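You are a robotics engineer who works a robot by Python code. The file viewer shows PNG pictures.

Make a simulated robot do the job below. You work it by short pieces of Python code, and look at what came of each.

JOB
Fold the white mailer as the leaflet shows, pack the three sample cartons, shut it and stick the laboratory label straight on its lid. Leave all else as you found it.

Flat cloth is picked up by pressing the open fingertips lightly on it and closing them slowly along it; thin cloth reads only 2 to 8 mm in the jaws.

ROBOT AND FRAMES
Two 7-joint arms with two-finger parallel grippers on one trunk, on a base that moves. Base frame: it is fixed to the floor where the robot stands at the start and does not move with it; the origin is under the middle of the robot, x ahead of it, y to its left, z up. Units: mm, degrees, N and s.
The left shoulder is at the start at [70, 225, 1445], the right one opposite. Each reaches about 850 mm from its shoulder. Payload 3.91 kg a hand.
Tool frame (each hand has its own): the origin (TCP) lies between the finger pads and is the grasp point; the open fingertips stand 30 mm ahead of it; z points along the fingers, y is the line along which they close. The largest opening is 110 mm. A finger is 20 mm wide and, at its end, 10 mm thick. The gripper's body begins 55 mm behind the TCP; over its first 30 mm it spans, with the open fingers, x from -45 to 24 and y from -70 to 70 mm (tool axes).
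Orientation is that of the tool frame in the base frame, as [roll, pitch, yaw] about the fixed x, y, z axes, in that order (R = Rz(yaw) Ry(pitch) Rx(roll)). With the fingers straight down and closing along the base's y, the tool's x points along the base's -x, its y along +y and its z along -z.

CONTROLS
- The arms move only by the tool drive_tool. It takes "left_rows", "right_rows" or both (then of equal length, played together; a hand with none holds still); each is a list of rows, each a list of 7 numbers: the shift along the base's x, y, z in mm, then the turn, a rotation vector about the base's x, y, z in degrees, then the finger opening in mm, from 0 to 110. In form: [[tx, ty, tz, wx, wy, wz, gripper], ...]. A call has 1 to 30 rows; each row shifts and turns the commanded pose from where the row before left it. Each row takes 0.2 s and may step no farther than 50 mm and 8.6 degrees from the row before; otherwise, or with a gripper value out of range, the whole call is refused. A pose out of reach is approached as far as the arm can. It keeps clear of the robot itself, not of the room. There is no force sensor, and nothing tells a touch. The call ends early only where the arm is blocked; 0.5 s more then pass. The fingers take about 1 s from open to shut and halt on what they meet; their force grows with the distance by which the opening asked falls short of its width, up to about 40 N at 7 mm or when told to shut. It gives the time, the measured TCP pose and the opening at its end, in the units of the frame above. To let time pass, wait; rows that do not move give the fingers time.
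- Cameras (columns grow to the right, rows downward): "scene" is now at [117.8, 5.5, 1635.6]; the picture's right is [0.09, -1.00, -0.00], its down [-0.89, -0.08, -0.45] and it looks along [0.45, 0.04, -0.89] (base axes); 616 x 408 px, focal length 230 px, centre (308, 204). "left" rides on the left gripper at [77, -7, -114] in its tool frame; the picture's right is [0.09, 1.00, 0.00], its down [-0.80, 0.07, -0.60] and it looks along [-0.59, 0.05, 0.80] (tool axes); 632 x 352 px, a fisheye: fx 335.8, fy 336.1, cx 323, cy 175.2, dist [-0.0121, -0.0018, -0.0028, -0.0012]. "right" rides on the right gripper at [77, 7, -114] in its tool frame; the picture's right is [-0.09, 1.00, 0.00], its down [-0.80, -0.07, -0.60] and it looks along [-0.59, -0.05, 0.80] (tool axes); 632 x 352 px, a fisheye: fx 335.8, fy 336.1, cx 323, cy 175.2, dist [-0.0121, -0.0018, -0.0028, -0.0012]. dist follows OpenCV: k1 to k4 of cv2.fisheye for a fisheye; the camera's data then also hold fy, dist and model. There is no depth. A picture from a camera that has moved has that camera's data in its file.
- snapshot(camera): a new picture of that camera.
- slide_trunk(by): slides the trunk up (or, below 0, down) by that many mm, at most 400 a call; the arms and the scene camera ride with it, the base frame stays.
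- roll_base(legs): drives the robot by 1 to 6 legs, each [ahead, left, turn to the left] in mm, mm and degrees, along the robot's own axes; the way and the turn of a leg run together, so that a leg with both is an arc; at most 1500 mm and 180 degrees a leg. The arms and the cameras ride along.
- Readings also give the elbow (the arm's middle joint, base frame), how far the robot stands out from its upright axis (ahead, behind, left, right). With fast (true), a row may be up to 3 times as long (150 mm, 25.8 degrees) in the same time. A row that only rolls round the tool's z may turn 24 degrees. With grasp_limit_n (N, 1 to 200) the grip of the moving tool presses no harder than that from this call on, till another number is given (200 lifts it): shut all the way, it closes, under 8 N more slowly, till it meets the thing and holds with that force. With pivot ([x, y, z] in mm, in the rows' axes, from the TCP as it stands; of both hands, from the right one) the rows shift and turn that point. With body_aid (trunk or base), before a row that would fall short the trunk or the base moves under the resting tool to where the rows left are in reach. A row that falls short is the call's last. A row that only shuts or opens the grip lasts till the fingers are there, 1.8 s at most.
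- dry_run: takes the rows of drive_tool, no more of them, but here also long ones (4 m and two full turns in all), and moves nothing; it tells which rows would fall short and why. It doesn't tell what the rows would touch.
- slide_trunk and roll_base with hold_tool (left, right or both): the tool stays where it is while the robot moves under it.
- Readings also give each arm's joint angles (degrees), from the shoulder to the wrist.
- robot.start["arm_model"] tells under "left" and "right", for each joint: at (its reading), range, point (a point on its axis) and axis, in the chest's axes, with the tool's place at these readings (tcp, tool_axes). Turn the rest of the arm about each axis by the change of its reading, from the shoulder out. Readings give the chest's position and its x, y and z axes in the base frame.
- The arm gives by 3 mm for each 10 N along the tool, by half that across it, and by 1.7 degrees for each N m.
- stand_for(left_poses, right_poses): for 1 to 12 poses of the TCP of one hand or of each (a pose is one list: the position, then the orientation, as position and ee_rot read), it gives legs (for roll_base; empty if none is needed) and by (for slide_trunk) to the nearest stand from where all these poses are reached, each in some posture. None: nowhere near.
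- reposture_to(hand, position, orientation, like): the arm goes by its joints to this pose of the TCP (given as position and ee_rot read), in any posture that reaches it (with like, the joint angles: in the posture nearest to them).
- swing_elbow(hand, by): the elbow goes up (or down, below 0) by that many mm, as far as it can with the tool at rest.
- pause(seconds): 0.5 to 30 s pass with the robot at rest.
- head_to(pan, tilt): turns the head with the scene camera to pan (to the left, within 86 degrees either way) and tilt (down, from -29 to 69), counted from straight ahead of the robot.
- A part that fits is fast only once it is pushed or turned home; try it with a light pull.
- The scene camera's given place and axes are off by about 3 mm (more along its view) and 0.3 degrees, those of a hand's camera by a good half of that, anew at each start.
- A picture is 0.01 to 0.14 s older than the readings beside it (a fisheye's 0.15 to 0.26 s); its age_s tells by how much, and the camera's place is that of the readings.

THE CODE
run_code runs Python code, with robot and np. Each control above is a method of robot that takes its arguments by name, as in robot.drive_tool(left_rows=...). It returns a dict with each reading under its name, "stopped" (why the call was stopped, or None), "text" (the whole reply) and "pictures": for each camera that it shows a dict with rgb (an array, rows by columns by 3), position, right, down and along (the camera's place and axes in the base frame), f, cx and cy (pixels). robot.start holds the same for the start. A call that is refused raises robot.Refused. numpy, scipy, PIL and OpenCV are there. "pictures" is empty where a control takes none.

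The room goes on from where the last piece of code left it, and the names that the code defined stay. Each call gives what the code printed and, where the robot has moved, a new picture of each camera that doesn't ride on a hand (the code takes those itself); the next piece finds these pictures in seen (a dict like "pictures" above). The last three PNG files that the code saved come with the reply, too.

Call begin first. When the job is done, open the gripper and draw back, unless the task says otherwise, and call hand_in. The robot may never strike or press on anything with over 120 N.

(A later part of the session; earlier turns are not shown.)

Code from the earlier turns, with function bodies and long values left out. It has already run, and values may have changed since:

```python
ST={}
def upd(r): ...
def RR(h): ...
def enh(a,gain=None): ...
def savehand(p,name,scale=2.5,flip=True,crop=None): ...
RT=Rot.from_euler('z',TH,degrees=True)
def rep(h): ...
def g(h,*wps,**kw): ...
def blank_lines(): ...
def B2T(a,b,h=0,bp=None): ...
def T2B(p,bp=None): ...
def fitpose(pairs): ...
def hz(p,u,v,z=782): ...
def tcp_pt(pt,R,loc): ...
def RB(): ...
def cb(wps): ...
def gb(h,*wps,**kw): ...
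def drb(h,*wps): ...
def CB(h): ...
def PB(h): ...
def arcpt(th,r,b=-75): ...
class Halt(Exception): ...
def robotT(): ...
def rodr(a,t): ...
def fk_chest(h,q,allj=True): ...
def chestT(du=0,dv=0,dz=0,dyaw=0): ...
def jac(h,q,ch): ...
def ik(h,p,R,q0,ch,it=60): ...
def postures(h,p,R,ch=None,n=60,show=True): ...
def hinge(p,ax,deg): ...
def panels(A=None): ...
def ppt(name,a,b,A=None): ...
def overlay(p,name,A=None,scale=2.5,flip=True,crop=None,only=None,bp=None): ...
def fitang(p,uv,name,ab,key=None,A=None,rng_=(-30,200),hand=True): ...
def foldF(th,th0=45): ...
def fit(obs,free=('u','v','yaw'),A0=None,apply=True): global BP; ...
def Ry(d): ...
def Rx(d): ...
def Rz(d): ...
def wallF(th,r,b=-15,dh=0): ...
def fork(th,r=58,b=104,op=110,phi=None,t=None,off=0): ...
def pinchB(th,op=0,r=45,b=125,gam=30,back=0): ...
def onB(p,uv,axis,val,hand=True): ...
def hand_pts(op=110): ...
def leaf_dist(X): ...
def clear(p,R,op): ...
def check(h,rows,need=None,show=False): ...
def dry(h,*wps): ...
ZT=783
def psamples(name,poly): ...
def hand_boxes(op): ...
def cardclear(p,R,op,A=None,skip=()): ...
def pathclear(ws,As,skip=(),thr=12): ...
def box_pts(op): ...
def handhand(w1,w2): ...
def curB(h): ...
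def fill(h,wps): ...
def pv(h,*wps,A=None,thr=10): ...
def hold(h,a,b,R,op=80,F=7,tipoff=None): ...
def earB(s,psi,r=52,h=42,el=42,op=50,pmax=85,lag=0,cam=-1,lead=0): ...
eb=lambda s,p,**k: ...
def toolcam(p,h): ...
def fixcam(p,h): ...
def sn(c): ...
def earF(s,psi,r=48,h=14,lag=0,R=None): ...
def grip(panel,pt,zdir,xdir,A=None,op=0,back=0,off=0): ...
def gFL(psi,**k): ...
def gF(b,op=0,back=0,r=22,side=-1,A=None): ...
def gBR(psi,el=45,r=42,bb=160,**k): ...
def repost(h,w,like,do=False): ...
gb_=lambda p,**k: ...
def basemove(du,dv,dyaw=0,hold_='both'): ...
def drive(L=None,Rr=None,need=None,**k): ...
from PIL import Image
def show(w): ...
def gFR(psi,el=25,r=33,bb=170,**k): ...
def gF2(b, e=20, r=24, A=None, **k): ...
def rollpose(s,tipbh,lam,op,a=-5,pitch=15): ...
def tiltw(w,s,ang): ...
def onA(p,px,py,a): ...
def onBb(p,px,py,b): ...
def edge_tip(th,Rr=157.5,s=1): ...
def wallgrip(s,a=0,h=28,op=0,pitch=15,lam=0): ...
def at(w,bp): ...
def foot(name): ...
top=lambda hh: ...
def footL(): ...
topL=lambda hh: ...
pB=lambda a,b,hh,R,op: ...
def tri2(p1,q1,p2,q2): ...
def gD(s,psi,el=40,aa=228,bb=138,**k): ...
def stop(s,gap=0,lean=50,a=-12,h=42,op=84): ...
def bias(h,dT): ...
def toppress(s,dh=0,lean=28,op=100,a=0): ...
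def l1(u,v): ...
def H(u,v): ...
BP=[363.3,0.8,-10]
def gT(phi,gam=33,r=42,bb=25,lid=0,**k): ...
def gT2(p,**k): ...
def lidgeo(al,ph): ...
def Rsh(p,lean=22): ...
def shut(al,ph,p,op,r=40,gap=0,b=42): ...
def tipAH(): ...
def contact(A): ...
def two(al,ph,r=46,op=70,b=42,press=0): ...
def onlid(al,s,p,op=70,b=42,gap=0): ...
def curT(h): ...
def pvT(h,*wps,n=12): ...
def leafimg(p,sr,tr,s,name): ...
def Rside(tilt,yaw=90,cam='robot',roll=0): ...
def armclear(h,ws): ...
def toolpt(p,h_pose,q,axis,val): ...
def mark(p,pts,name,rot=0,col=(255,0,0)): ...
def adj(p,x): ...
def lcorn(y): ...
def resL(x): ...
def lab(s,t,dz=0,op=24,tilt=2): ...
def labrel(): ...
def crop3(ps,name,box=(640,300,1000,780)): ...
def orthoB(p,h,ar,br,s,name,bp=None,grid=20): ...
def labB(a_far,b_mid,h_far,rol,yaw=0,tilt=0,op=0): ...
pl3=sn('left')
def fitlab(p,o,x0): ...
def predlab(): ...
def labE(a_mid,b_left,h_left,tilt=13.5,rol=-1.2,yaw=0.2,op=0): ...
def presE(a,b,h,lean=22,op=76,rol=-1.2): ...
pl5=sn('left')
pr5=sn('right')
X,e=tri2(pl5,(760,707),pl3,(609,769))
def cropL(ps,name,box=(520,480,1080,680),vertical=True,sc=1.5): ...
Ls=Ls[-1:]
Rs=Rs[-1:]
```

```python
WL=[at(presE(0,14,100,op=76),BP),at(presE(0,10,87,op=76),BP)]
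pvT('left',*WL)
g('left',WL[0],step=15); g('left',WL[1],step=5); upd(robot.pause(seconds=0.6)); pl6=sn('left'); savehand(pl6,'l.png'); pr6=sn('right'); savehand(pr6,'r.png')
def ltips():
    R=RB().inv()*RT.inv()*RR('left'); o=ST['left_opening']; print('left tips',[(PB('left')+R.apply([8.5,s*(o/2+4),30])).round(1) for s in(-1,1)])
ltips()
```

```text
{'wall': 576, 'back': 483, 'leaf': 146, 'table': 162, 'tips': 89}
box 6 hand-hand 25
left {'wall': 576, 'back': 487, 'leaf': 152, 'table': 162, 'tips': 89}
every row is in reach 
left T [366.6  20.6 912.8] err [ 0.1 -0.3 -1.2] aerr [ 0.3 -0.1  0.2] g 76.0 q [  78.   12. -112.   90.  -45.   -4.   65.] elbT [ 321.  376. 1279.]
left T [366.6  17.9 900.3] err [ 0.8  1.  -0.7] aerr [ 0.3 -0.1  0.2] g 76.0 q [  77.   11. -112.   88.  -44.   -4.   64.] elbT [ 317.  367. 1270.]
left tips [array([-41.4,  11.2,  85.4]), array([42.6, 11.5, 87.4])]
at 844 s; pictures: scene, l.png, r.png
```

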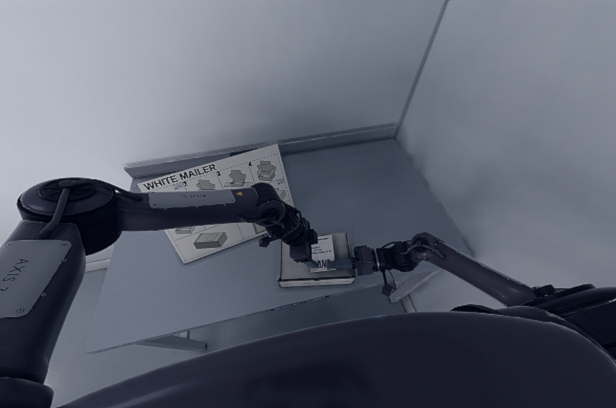

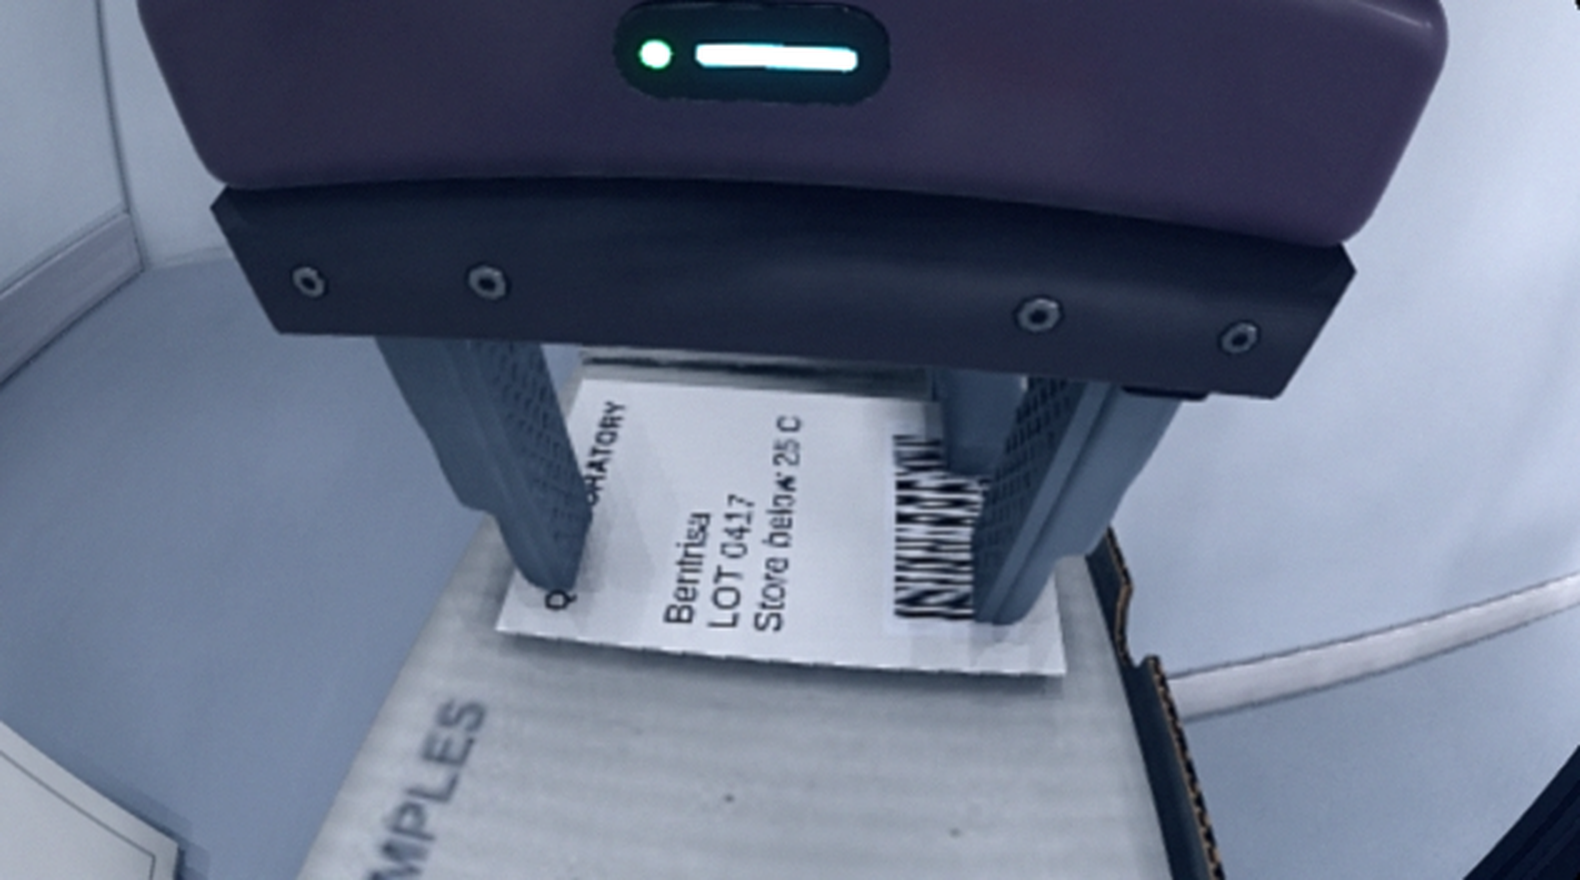

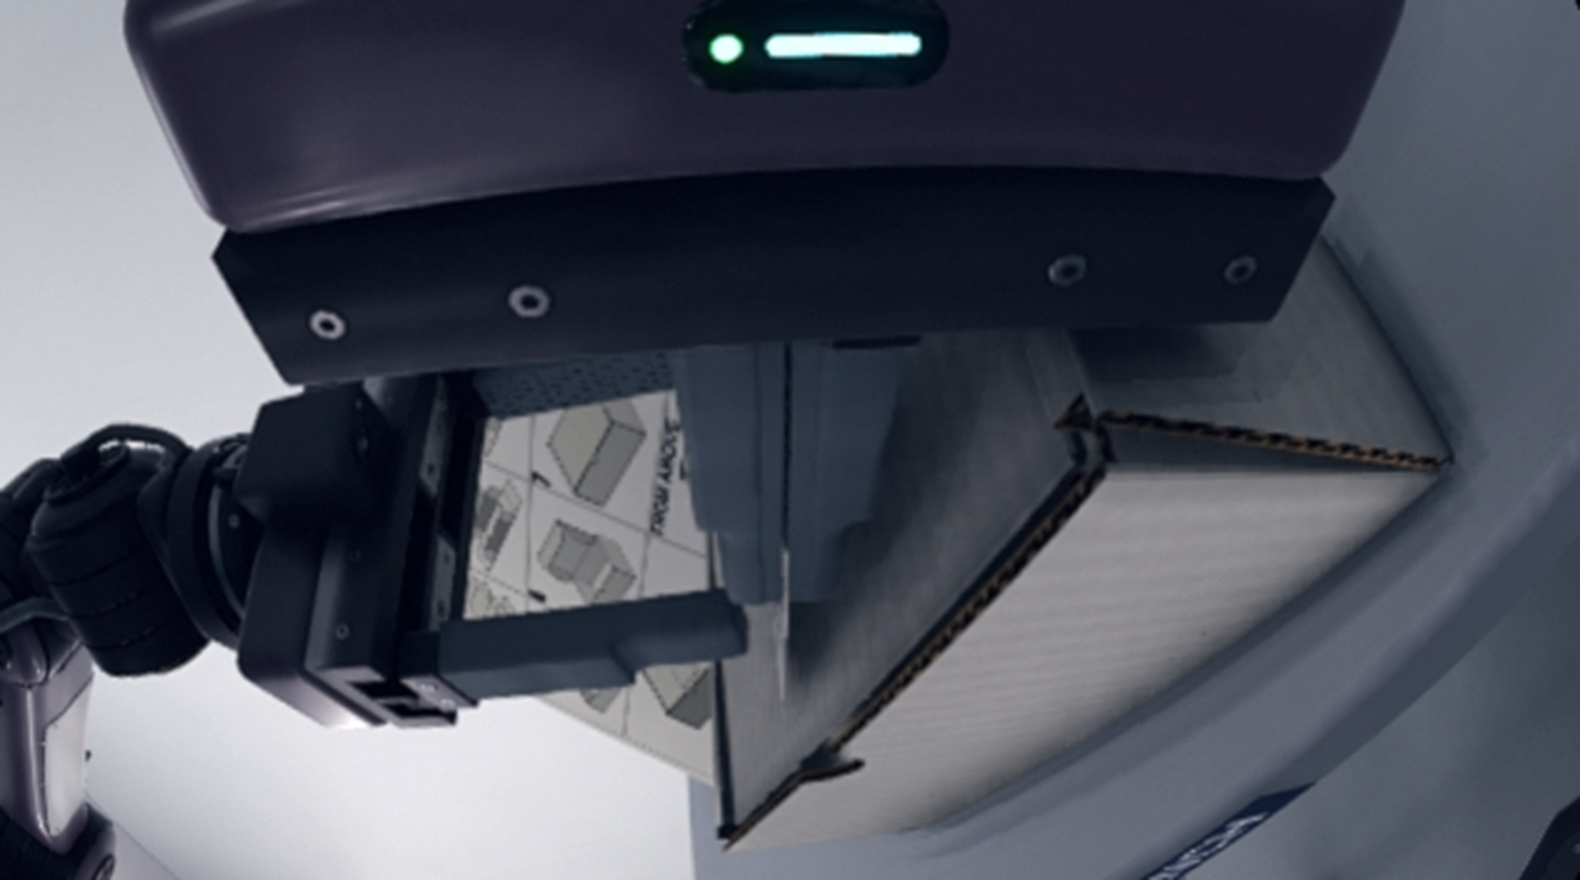

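```python
for n,q,h_ in [('BL',(497,628),76.7),('FL',(1064,674),74.5),('speck',(729,798),75.5),('tipF',(988,622),85.4),('tipB',(565,590),87.4)]:
    print(n,T2B(hz(pl6,*q,ZT+h_)).round(1))
orthoB(pl6,75.5,(-90,90),(-120,80),4.5,'o1.png');
```

```text
BL [56.5 14.9 76.7]
FL [-57.4  15.1  74.5]
speck [ 4.9 48.  75.5]
tipF [-40.   12.   85.4]
tipB [40.7 12.9 87.4]
at 844 s; pictures: o1.png
```

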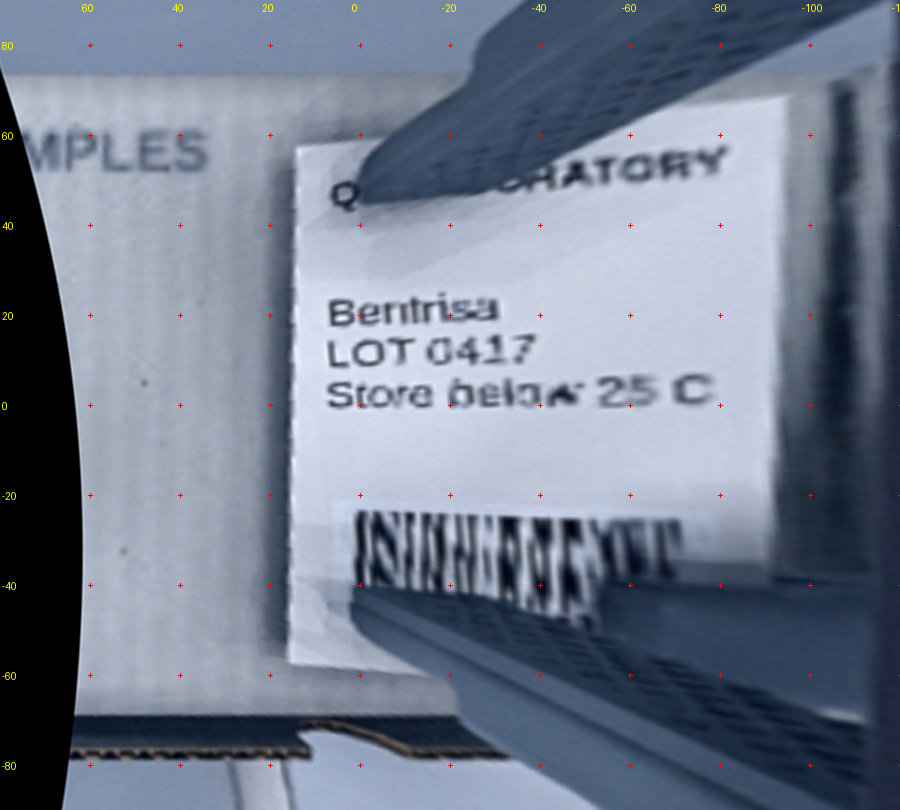

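```python
gb('left',presE(0,6,87),step=3)
Ls=[];Rs=[]
for h_ in (80,77,75,73):
    gb('left',presE(0,6,h_),step=2); upd(robot.pause(seconds=0.5)); ltips(); Ls.append(sn('left')); Rs.append(sn('right'))
cropL(Ls,'l.png',(440,520,1140,740),sc=1.2); crop3(Rs,'r2.png',(620,480,1000,860)); rep('right')
```

```text
left T [365.2  13.4 901.6] err [0.  0.4 0.6] aerr [ 0.3 -0.2  0.3] g 76.0 q [  77.   11. -112.   87.  -44.   -4.   64.] elbT [ 318.  364. 1271.]
left T [365.7  13.9 895.7] err [0.5 0.9 1.7] aerr [ 0.3 -0.1  0.2] g 76.0 q [  76.   10. -113.   86.  -44.   -4.   63.] elbT [ 315.  363. 1266.]
left tips [array([-41.6,   7. ,  80.8]), array([42.4,  7.4, 82.6])]
left T [365.2  14.5 892.9] err [-0.   1.5  1.9] aerr [0.2 0.1 0.2] g 76.0 q [  76.   10. -113.   86.  -43.   -4.   63.] elbT [ 317.  365. 1266.]
left tips [array([-42.3,   7.4,  78.2]), array([41.6,  7.8, 79.7])]
left T [365.2  14.4 892.5] err [-0.   1.4  3.5] aerr [0.2 0.1 0.3] g 75.9 q [  76.   10. -113.   86.  -43.   -4.   63.] elbT [ 318.  363. 1265.]
left tips [array([-42.3,   7.3,  77.7]), array([41.6,  7.7, 79.2])]
left T [365.   14.  891.4] err [-0.2  1.   4.4] aerr [ 0.3 -0.1  0.3] g 75.9 q [  76.   10. -113.   86.  -43.   -4.   63.] elbT [ 318.  363. 1265.]
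left tips [array([-42.3,   6.7,  76.3]), array([41.6,  7.2, 78.2])]
right T [307.8 -50.5 876.6] err [-0.9  1.4  0.2] aerr [-0.7  0.2  0.1] g 0.0 q [ -4.  49. -31.  85. -48.  37.  90.] elbT [  36. -342. 1142.]
at 850 s; pictures: scene, l.png, r2.png
```

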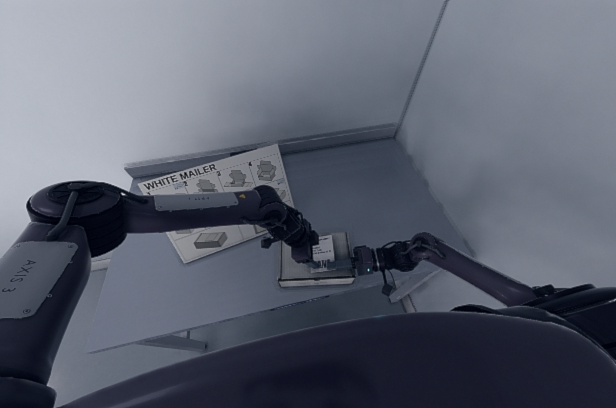

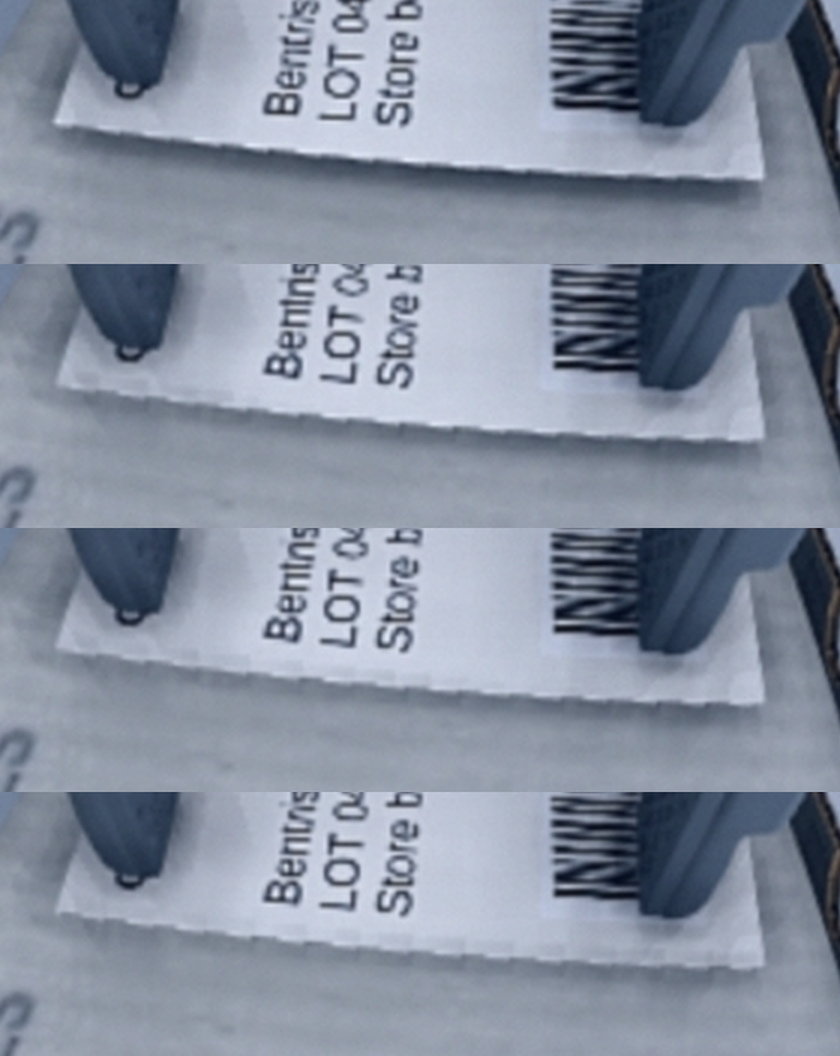

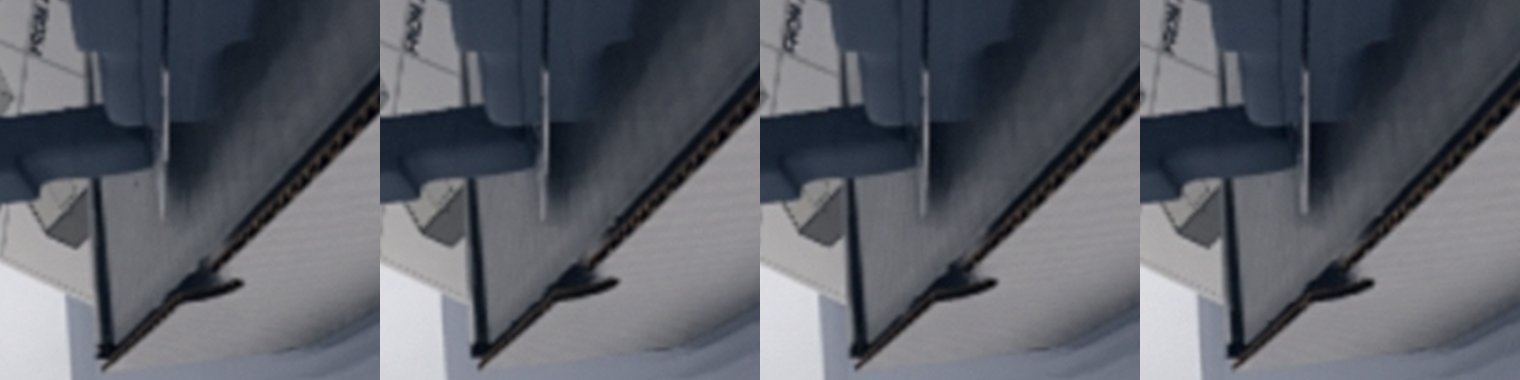

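```python
gb('right',labE(2,18,74.8,op=5)); upd(robot.pause(seconds=0.8)); rep('right'); ltips(); rep('left')
pl7=sn('left'); savehand(pl7,'l.png'); pr7=sn('right'); savehand(pr7,'r.png')
```

```text
right T [308.3 -50.1 878.6] err [-0.4  1.8  2.2] aerr [-0.3  0.  -0.1] g 4.4 q [ -4.  48. -31.  85. -49.  38.  90.] elbT [  36. -342. 1142.]
right T [308.3 -50.2 878.5] err [-0.4  1.7  2.1] aerr [-0.3  0.  -0.1] g 4.3 q [ -4.  48. -31.  85. -49.  38.  90.] elbT [  36. -342. 1142.]
left tips [array([-42.2,   6.6,  75.8]), array([41.7,  7. , 78.2])]
left T [364.8  13.8 891. ] err [-0.4  0.8  4. ] aerr [ 0.1 -0.5  0.3] g 76.0 q [  76.   11. -113.   86.  -43.   -4.   63.] elbT [ 319.  364. 1266.]
at 851 s; pictures: scene, l.png, r.png
```

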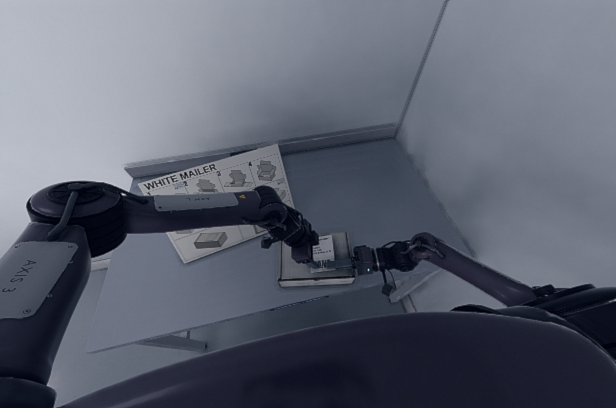

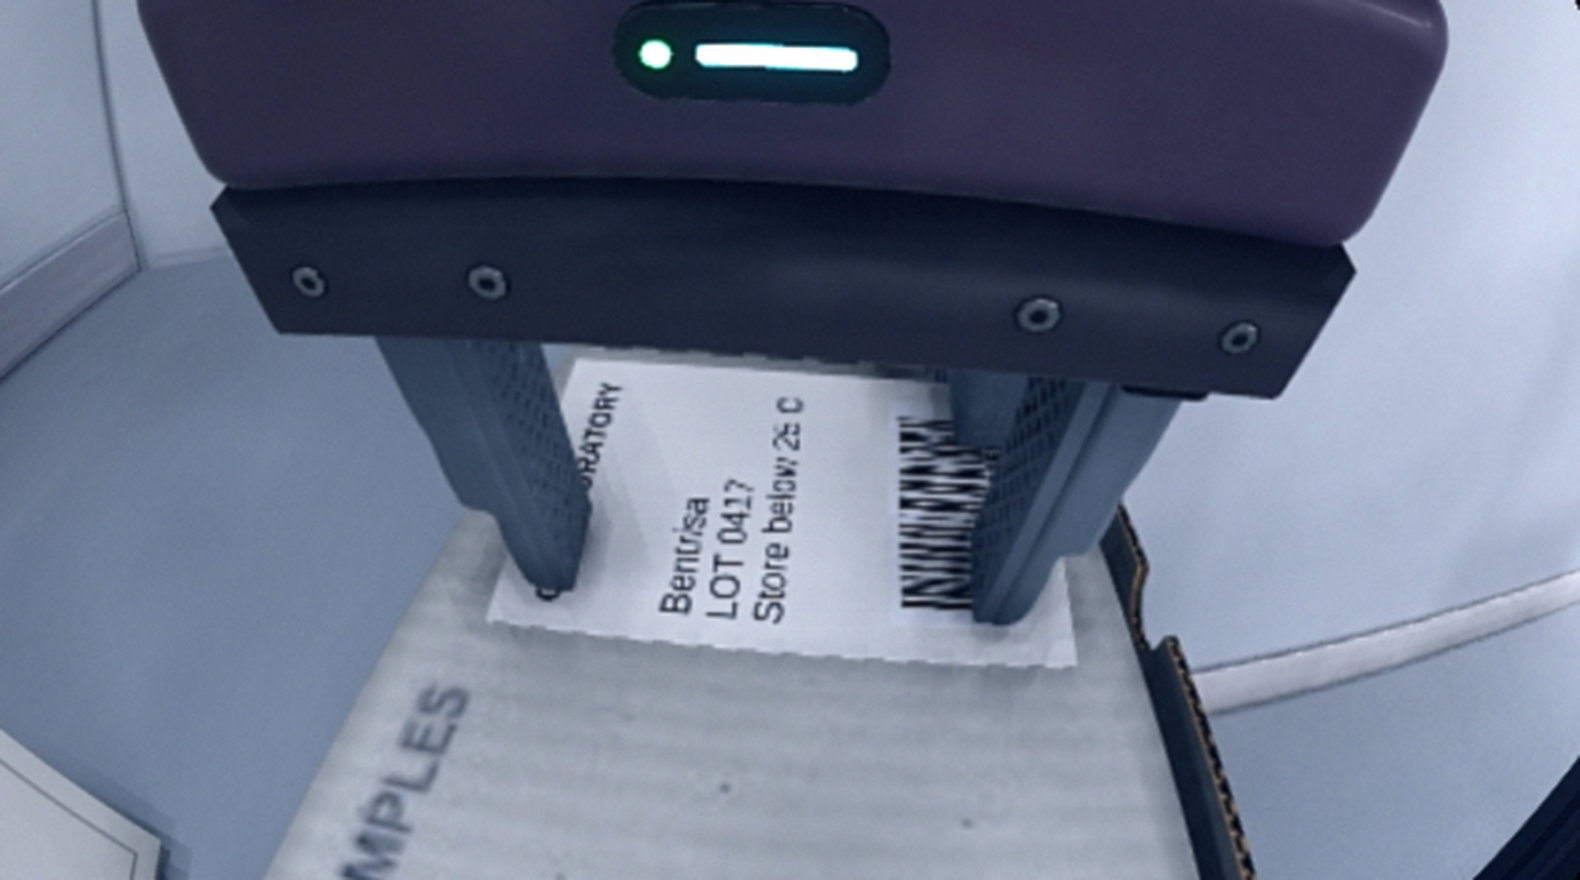

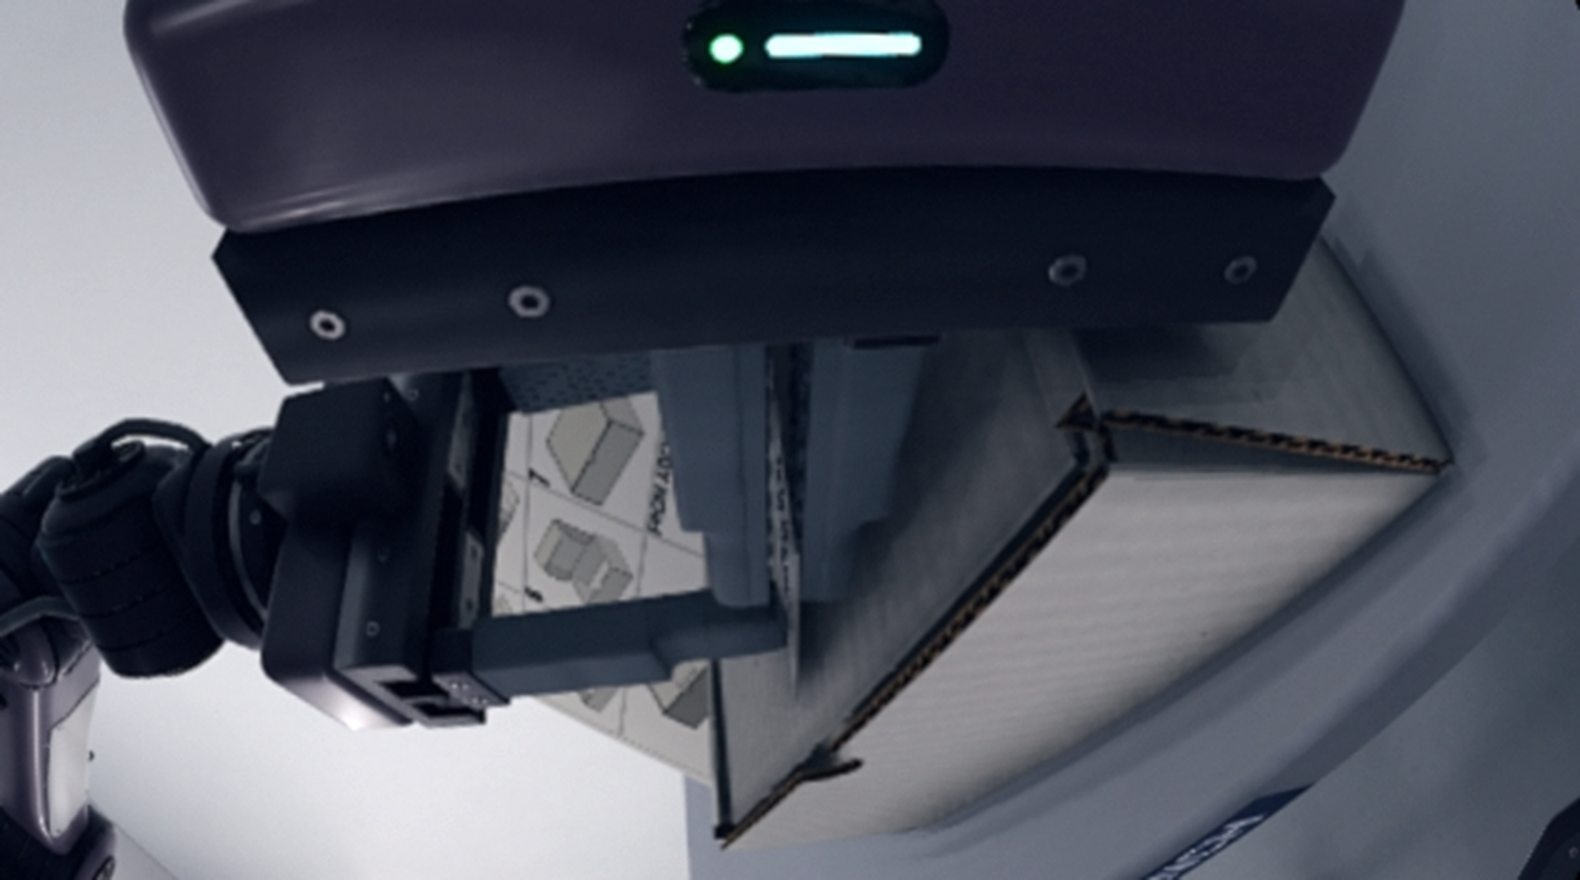

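```python
gb('left',presE(0,6,72),step=1)
Ls=[pl7];Rs=[pr7]
for db in (8,17):
    gb('right',labE(2,18-db,74.8,op=5),step=3); upd(robot.pause(seconds=0.4)); Ls.append(sn('left')); Rs.append(sn('right'))
cropL(Ls,'l.png',(420,340,1220,740),sc=0.9); crop3(Rs,'r2.png',(620,380,1100,860)); rep('left')
```

```text
left T [364.8  13.7 890.9] err [-0.4  0.7  4.9] aerr [ 0.1 -0.5  0.3] g 76.0 q [  76.   10. -113.   86.  -43.   -4.   62.] elbT [ 316.  362. 1264.]
right T [307.1 -57.  877.9] err [-0.3  2.8  1.5] aerr [-0.2  0.  -0.1] g 4.3 q [ -4.  49. -31.  84. -49.  39.  89.] elbT [  34. -344. 1144.]
Traceback (most recent call last):
  File "code250", line 4, in <module>
    gb('right',labE(2,18-db,74.8,op=5),step=3); upd(robot.pause(seconds=0.4)); Ls.append(sn('left')); Rs.append(sn('right'))
                                                    ~~~~~~~~~~~^^^^^^^^^^^^^
Refused: 0.4 is not a number from 0.5 to 30
at 853 s; pictures: scene
```

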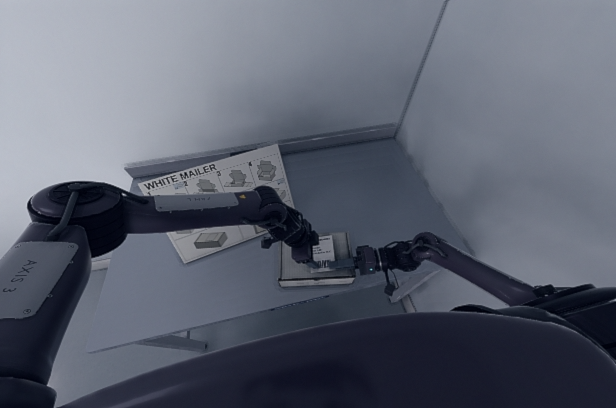

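```python
upd(robot.pause(seconds=0.5)); Ls.append(sn('left')); Rs.append(sn('right'))
gb('right',labE(2,18-16,74.8,op=5),step=3); upd(robot.pause(seconds=0.5)); Ls.append(sn('left')); Rs.append(sn('right'))
cropL(Ls,'l.png',(420,340,1220,740),sc=0.9); crop3(Rs,'r2.png',(620,380,1100,860)); rep('left')
```

```text
right T [306.  -66.8 877.2] err [-0.1  0.9  0.8] aerr [-0.2  0.  -0.1] g 4.3 q [ -4.  50. -31.  84. -50.  40.  89.] elbT [  36. -349. 1143.]
left T [365.5  13.  890. ] err [0.3 0.  4. ] aerr [ 0.1 -0.5  0.4] g 76.0 q [  76.   10. -113.   86.  -43.   -4.   62.] elbT [ 316.  362. 1264.]
at 855 s; pictures: scene, l.png, r2.png
```

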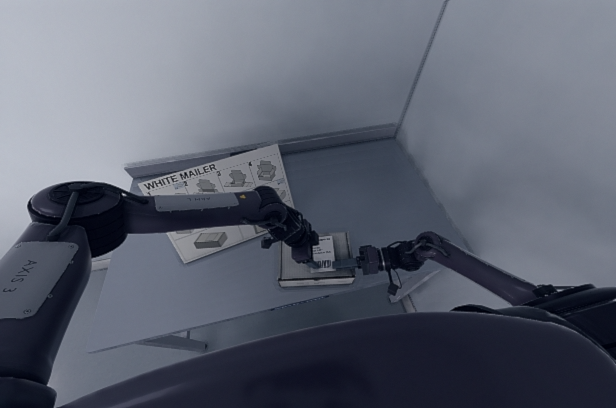

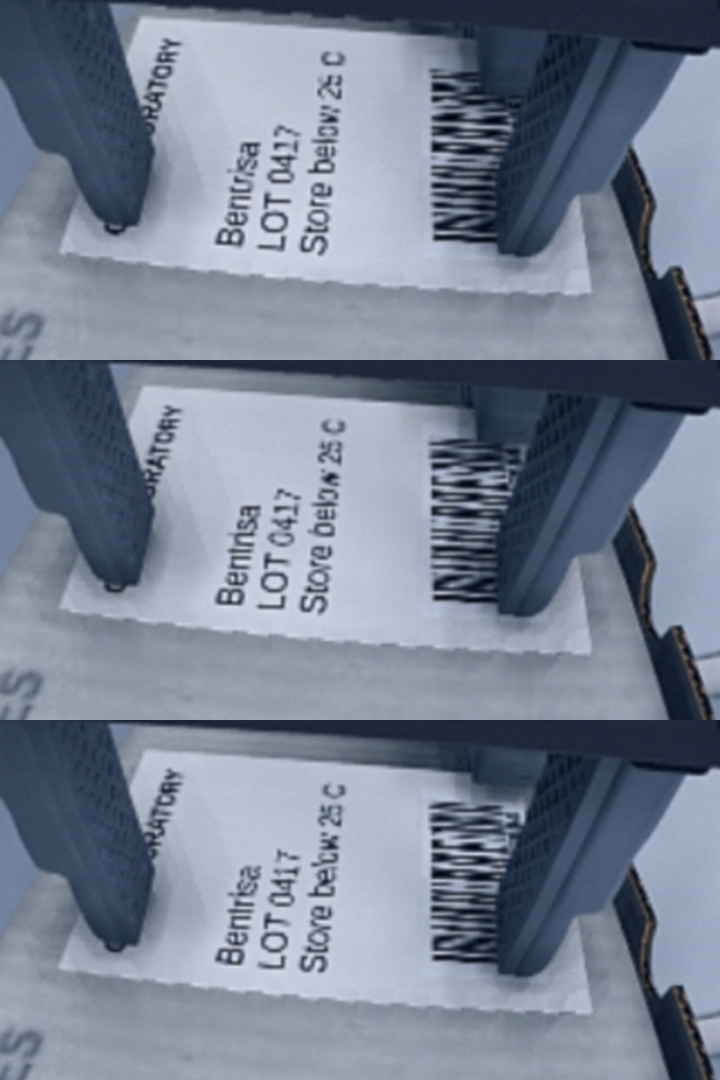

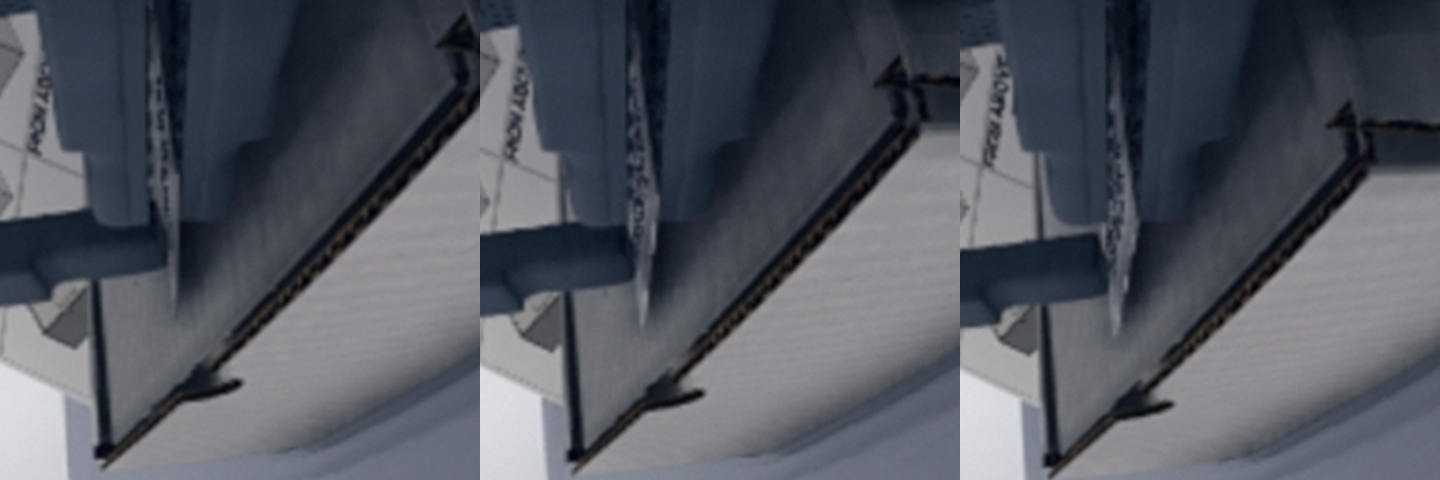

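```python
gb('right',labE(2,18-28,75.3,op=5),step=3); upd(robot.pause(seconds=0.6)); pl8=sn('left'); pr8=sn('right'); savehand(pl8,'l.png'); savehand(pr8,'r.png'); rep('left'); ltips()
```

```text
right T [302.3 -76.2 878.4] err [-1.8  3.4  1.5] aerr [-0.2  0.  -0.1] g 4.0 q [ -5.  51. -31.  83. -50.  42.  88.] elbT [  35. -352. 1150.]
left T [363.8  15.3 888.7] err [-1.4  2.3  2.7] aerr [ 0.1 -0.4  0.3] g 75.9 q [  75.   10. -113.   86.  -43.   -4.   62.] elbT [ 315.  363. 1267.]
left tips [array([-43.5,   8. ,  73.5]), array([40.4,  8.4, 75.9])]
at 857 s; pictures: scene, l.png, r.png
```

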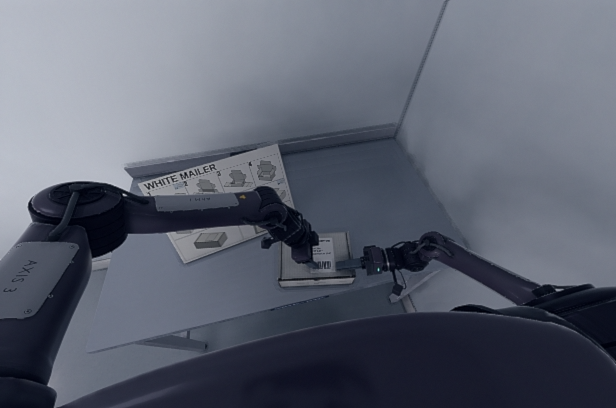

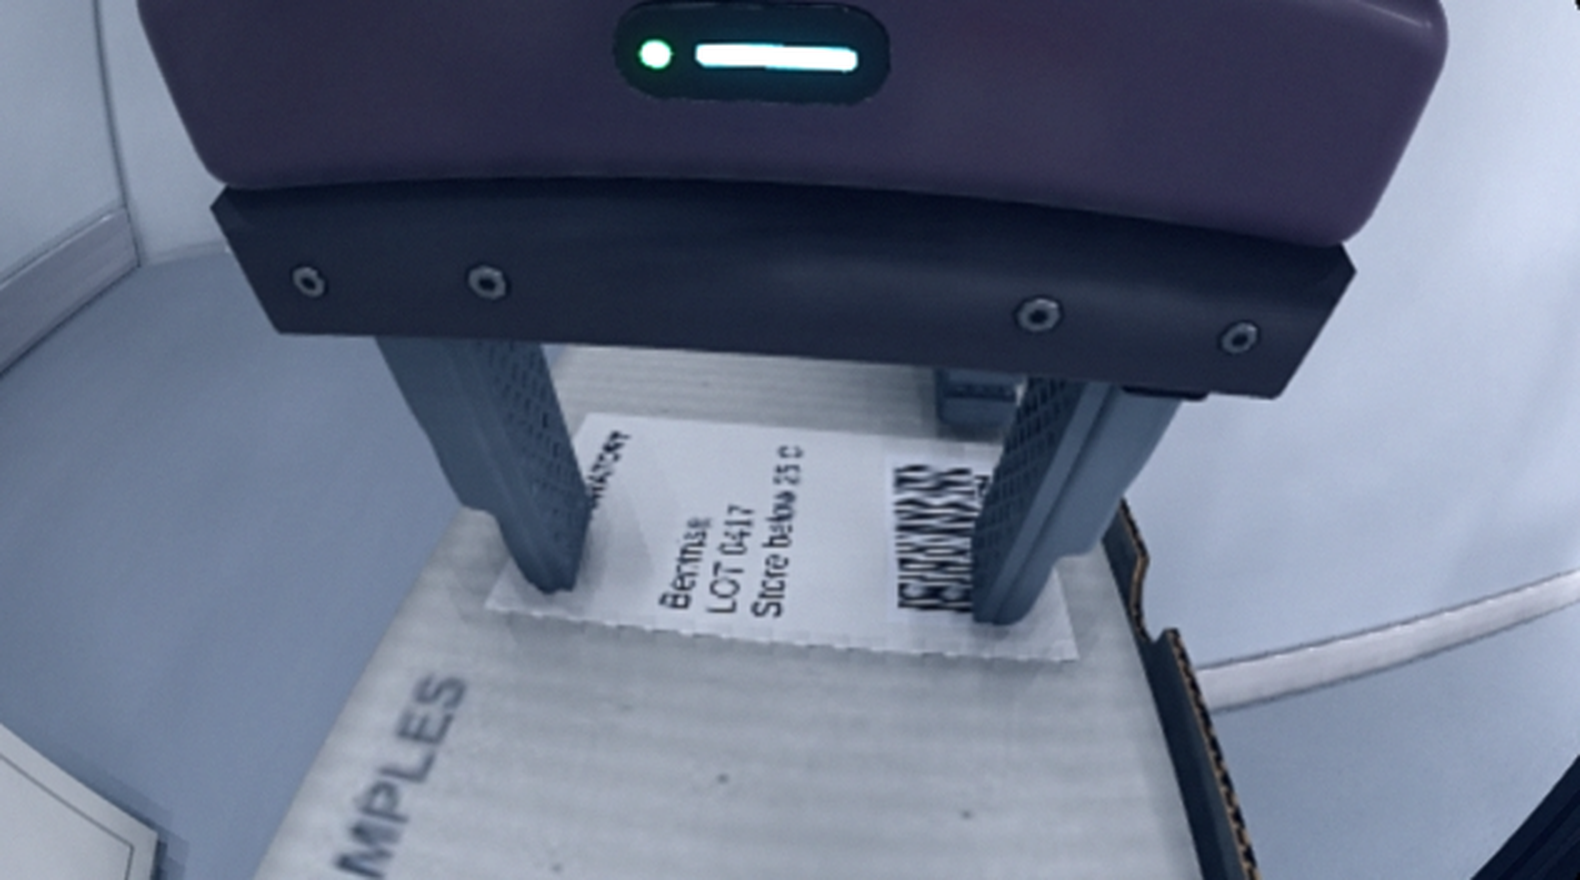

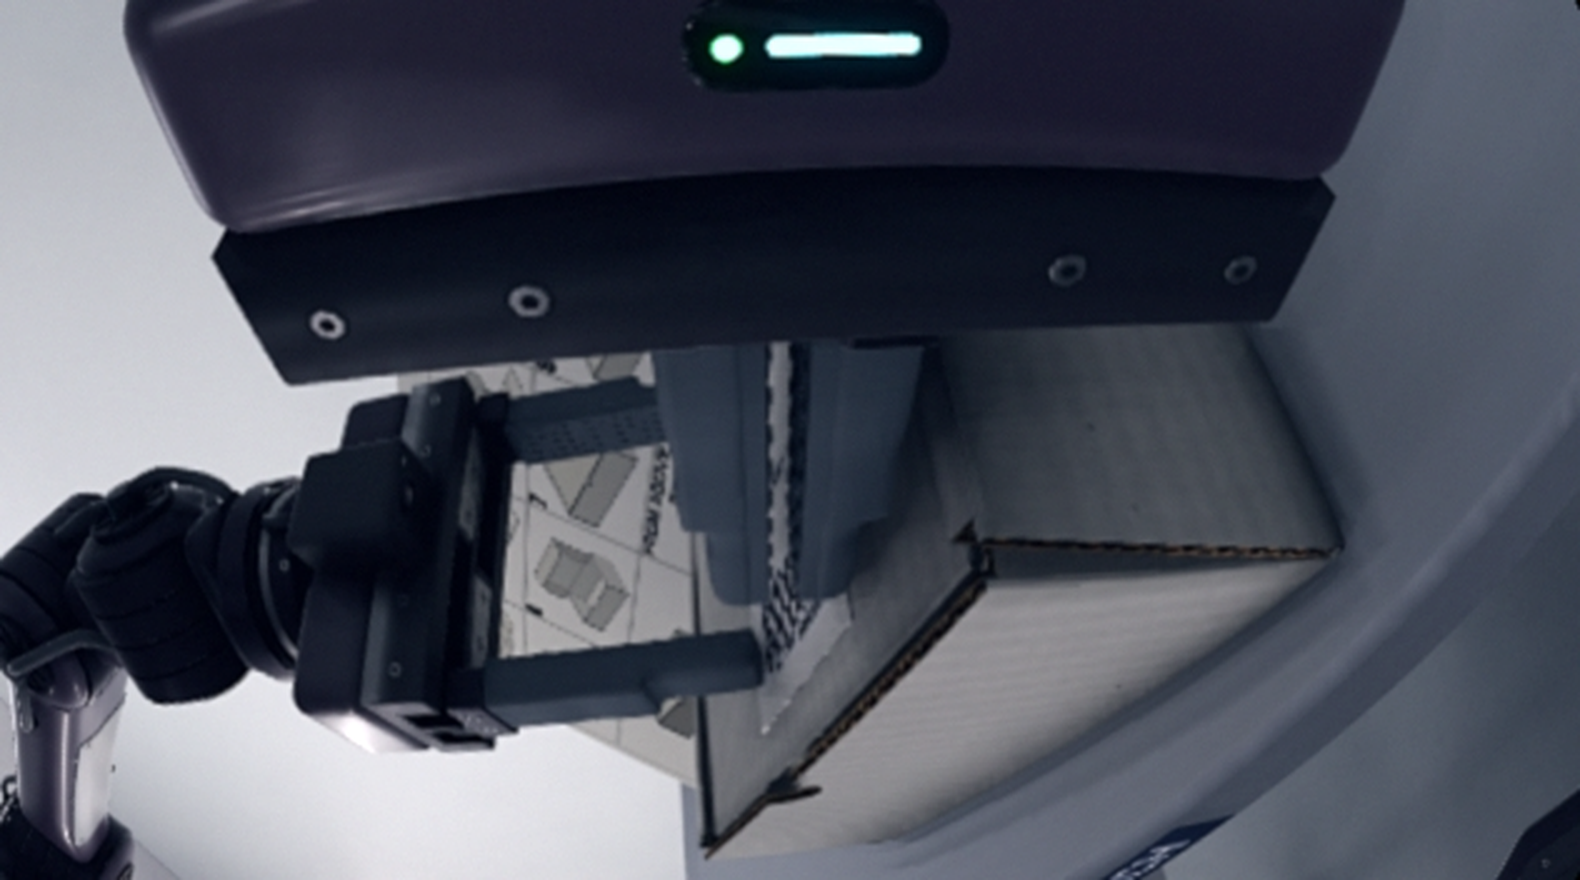

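```python
gb('right',labE(2,18-36,90,op=5),labE(2,-75,120,op=30),step=10)
gb('left',presE(0,6,69.5),step=1); upd(robot.pause(seconds=1.5)); rep('left'); ltips()
gb('left',presE(0,6,80),step=3); gb('left',presE(0,20,115,op=104),step=12); upd(robot.pause(seconds=0.7))
pl9=sn('left'); savehand(pl9,'l.png'); orthoB(pl9,75.5,(-90,90),(-125,85),4.5,'o1.png');
```

```text
right T [ 292.2 -141.5  924.5] err [-1.3  2.2  2.9] aerr [-0.2  0.  -0.1] g 30.2 q [-14.  62. -21.  89. -51.  49.  91.] elbT [  16. -384. 1200.]
left T [363.8  15.2 888.5] err [-1.4  2.2  5. ] aerr [ 0.1 -0.4  0.3] g 75.9 q [  75.   10. -113.   86.  -43.   -4.   62.] elbT [ 315.  361. 1263.]
left T [363.8  15.2 888.6] err [-1.4  2.2  5.1] aerr [ 0.1 -0.3  0.3] g 75.9 q [  75.   10. -113.   86.  -43.   -4.   62.] elbT [ 317.  361. 1263.]
left tips [array([-43.5,   7.9,  73.5]), array([40.4,  8.3, 75.7])]
left T [364.   13.6 893.8] err [-1.2  0.6 -0.2] aerr [ 0.3 -0.2  0.4] g 76.0 q [  76.   10. -113.   86.  -43.   -4.   64.] elbT [ 317.  362. 1270.]
left T [367.8  26.8 928.9] err [ 0.4 -0.1 -0.1] aerr [ 0.4 -0.2  0.3] g 104.1 q [  80.   14. -111.   92.  -46.   -3.   65.] elbT [ 318.  384. 1289.]
at 864 s; pictures: scene, l.png, o1.png
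```

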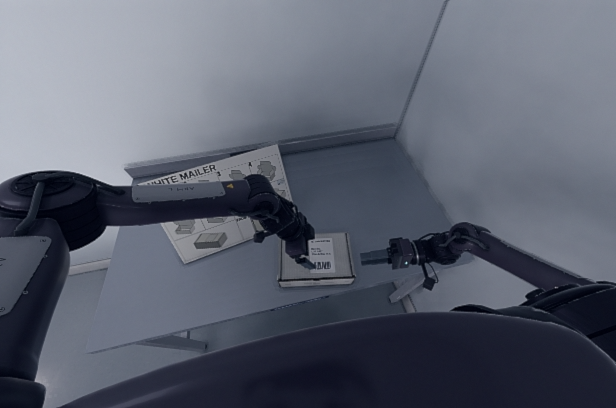

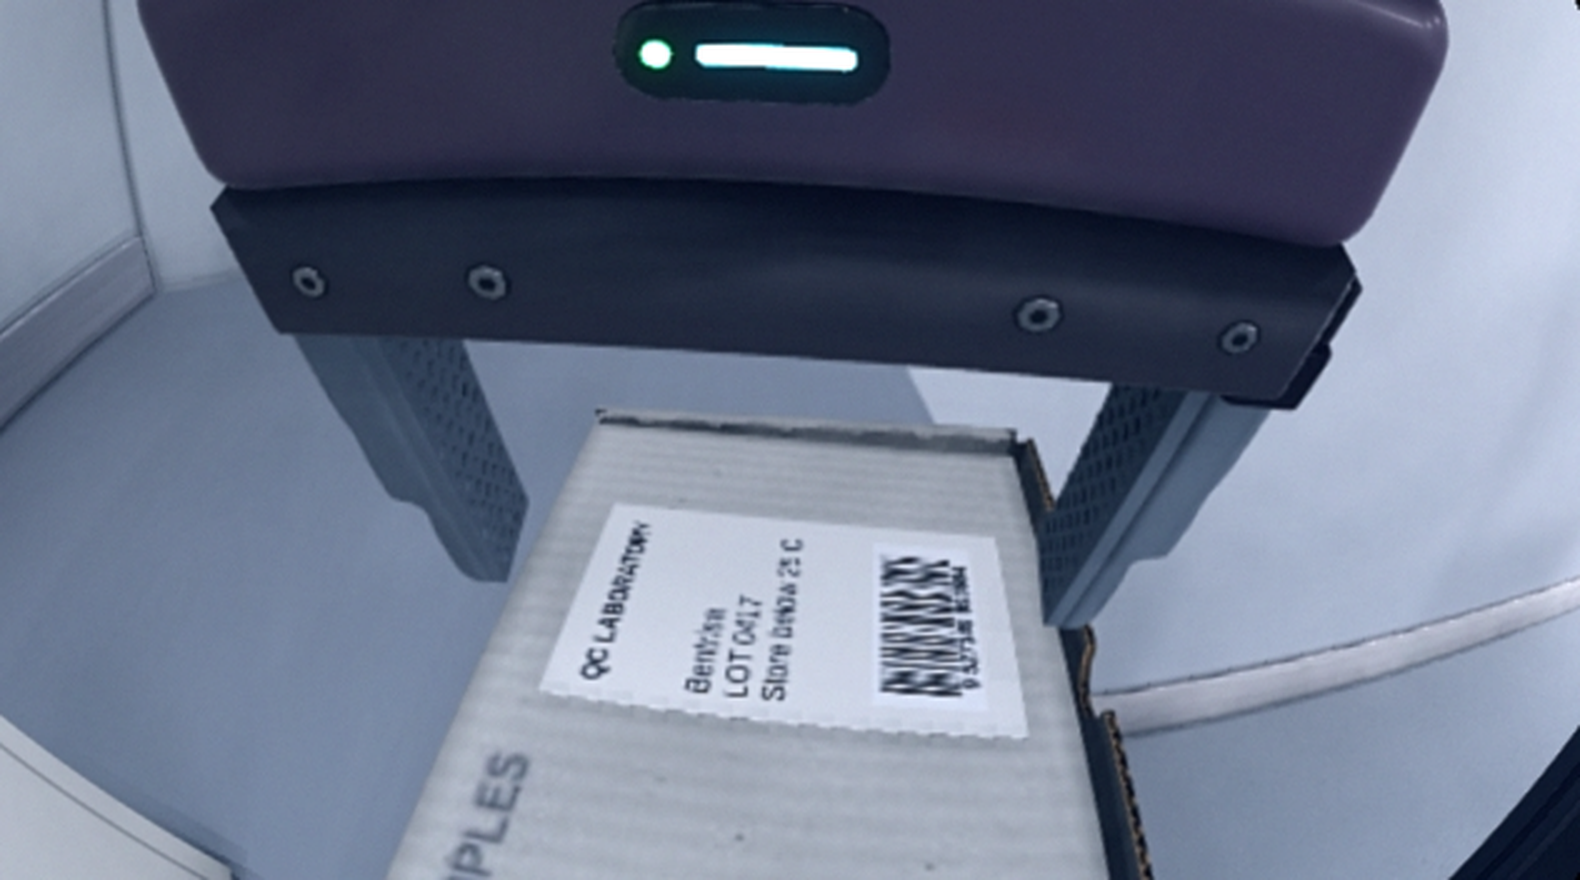

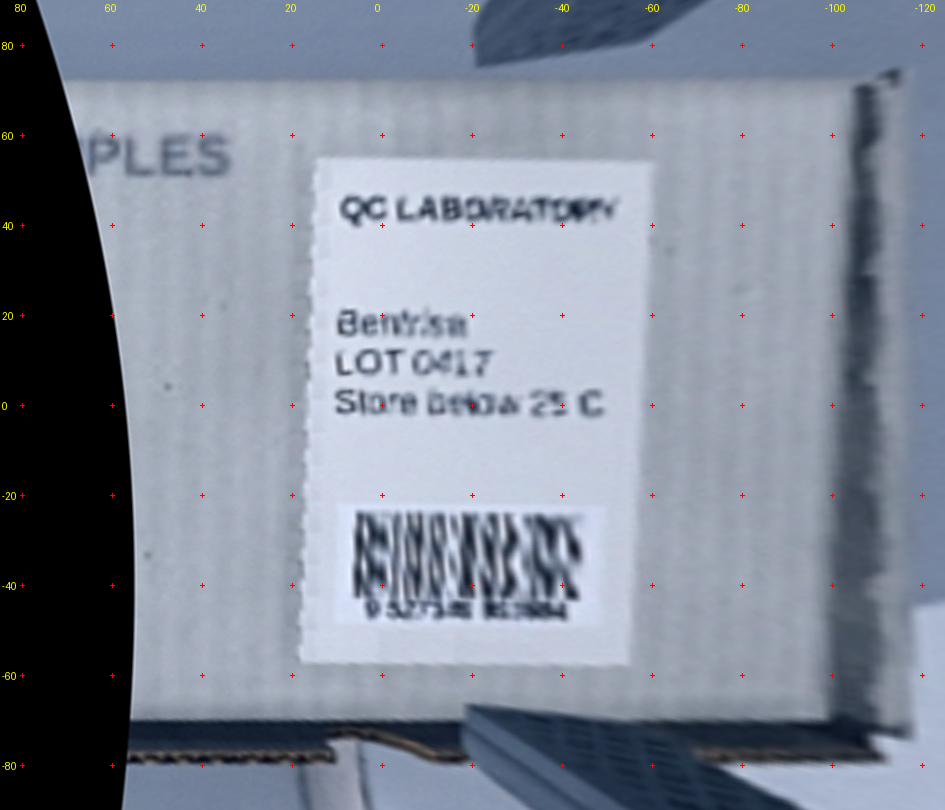

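```python
def dab(b,op,a=0,hp=69.5):
    gb('left',presE(a,b,86,op=op),step=12,quiet=True); gb('left',presE(a,b,77,op=op),step=4,quiet=True); gb('left',presE(a,b,hp,op=op),step=2,quiet=True)
    upd(robot.pause(seconds=1.5)); rep('left'); ltips()
    gb('left',presE(a,b,78,op=op),step=3,quiet=True); gb('left',presE(a,b,88,op=op),step=6,quiet=True)
print(handhand(presE(0,-50,70,op=84),curB('right')))
dab(-21,16); dab(-21,84); dab(-50,84); dab(-50,24); dab(5,24)
gb('left',presE(0,20,115,op=104),step=12); upd(robot.pause(seconds=0.7))
pl10=sn('left'); savehand(pl10,'l.png'); orthoB(pl10,75.5,(-90,90),(-125,85),4.5,'o1.png');
```

```text
55.213723179880034
left T [360.4 -12.4 890.4] err [-0.4  1.3  6.9] aerr [ 0.  -0.3  0.2] g 16.1 q [  75.    6. -113.   82.  -43.   -4.   64.] elbT [ 319.  344. 1260.]
left tips [array([-12.4, -19.8,  76.1]), array([ 11.7, -19.7,  76.7])]
left T [359.6 -13.4 890.3] err [-1.2  0.2  6.8] aerr [ 0.1 -0.4  0.2] g 84.5 q [  74.    6. -112.   82.  -44.   -4.   64.] elbT [ 318.  342. 1256.]
left tips [array([-47.2, -21.1,  75. ]), array([ 45.2, -20.7,  77.6])]
left T [355.  -41.2 889.3] err [-1.1  1.1  5.8] aerr [ 0.1 -0.5  0.4] g 84.6 q [  74.    1. -112.   78.  -44.   -4.   65.] elbT [ 317.  311. 1255.]
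left tips [array([-47.2, -49.3,  74. ]), array([ 45.3, -48.7,  76.7])]
left T [354.4 -41.4 889.3] err [-1.6  0.9  5.8] aerr [-0.1 -0.1  0.1] g 23.9 q [  74.    1. -112.   78.  -44.   -4.   66.] elbT [ 317.  312. 1260.]
left tips [array([-17.6, -49.5,  75. ]), array([ 14.3, -49.4,  75.7])]
left T [364.7  11.3 888.7] err [-0.4 -0.7  5.2] aerr [-0.3 -0.   0. ] g 23.9 q [  75.   10. -113.   85.  -42.   -4.   62.] elbT [ 314.  360. 1263.]
left tips [array([-16.1,   4. ,  74.4]), array([15.8,  4. , 75.1])]
left T [365.8  27.9 926.8] err [-1.6  1.1 -2.2] aerr [0.2 0.1 0.2] g 103.7 q [  80.   14. -112.   92.  -46.   -3.   65.] elbT [ 317.  382. 1290.]
at 898 s; pictures: scene, l.png, o1.png
```

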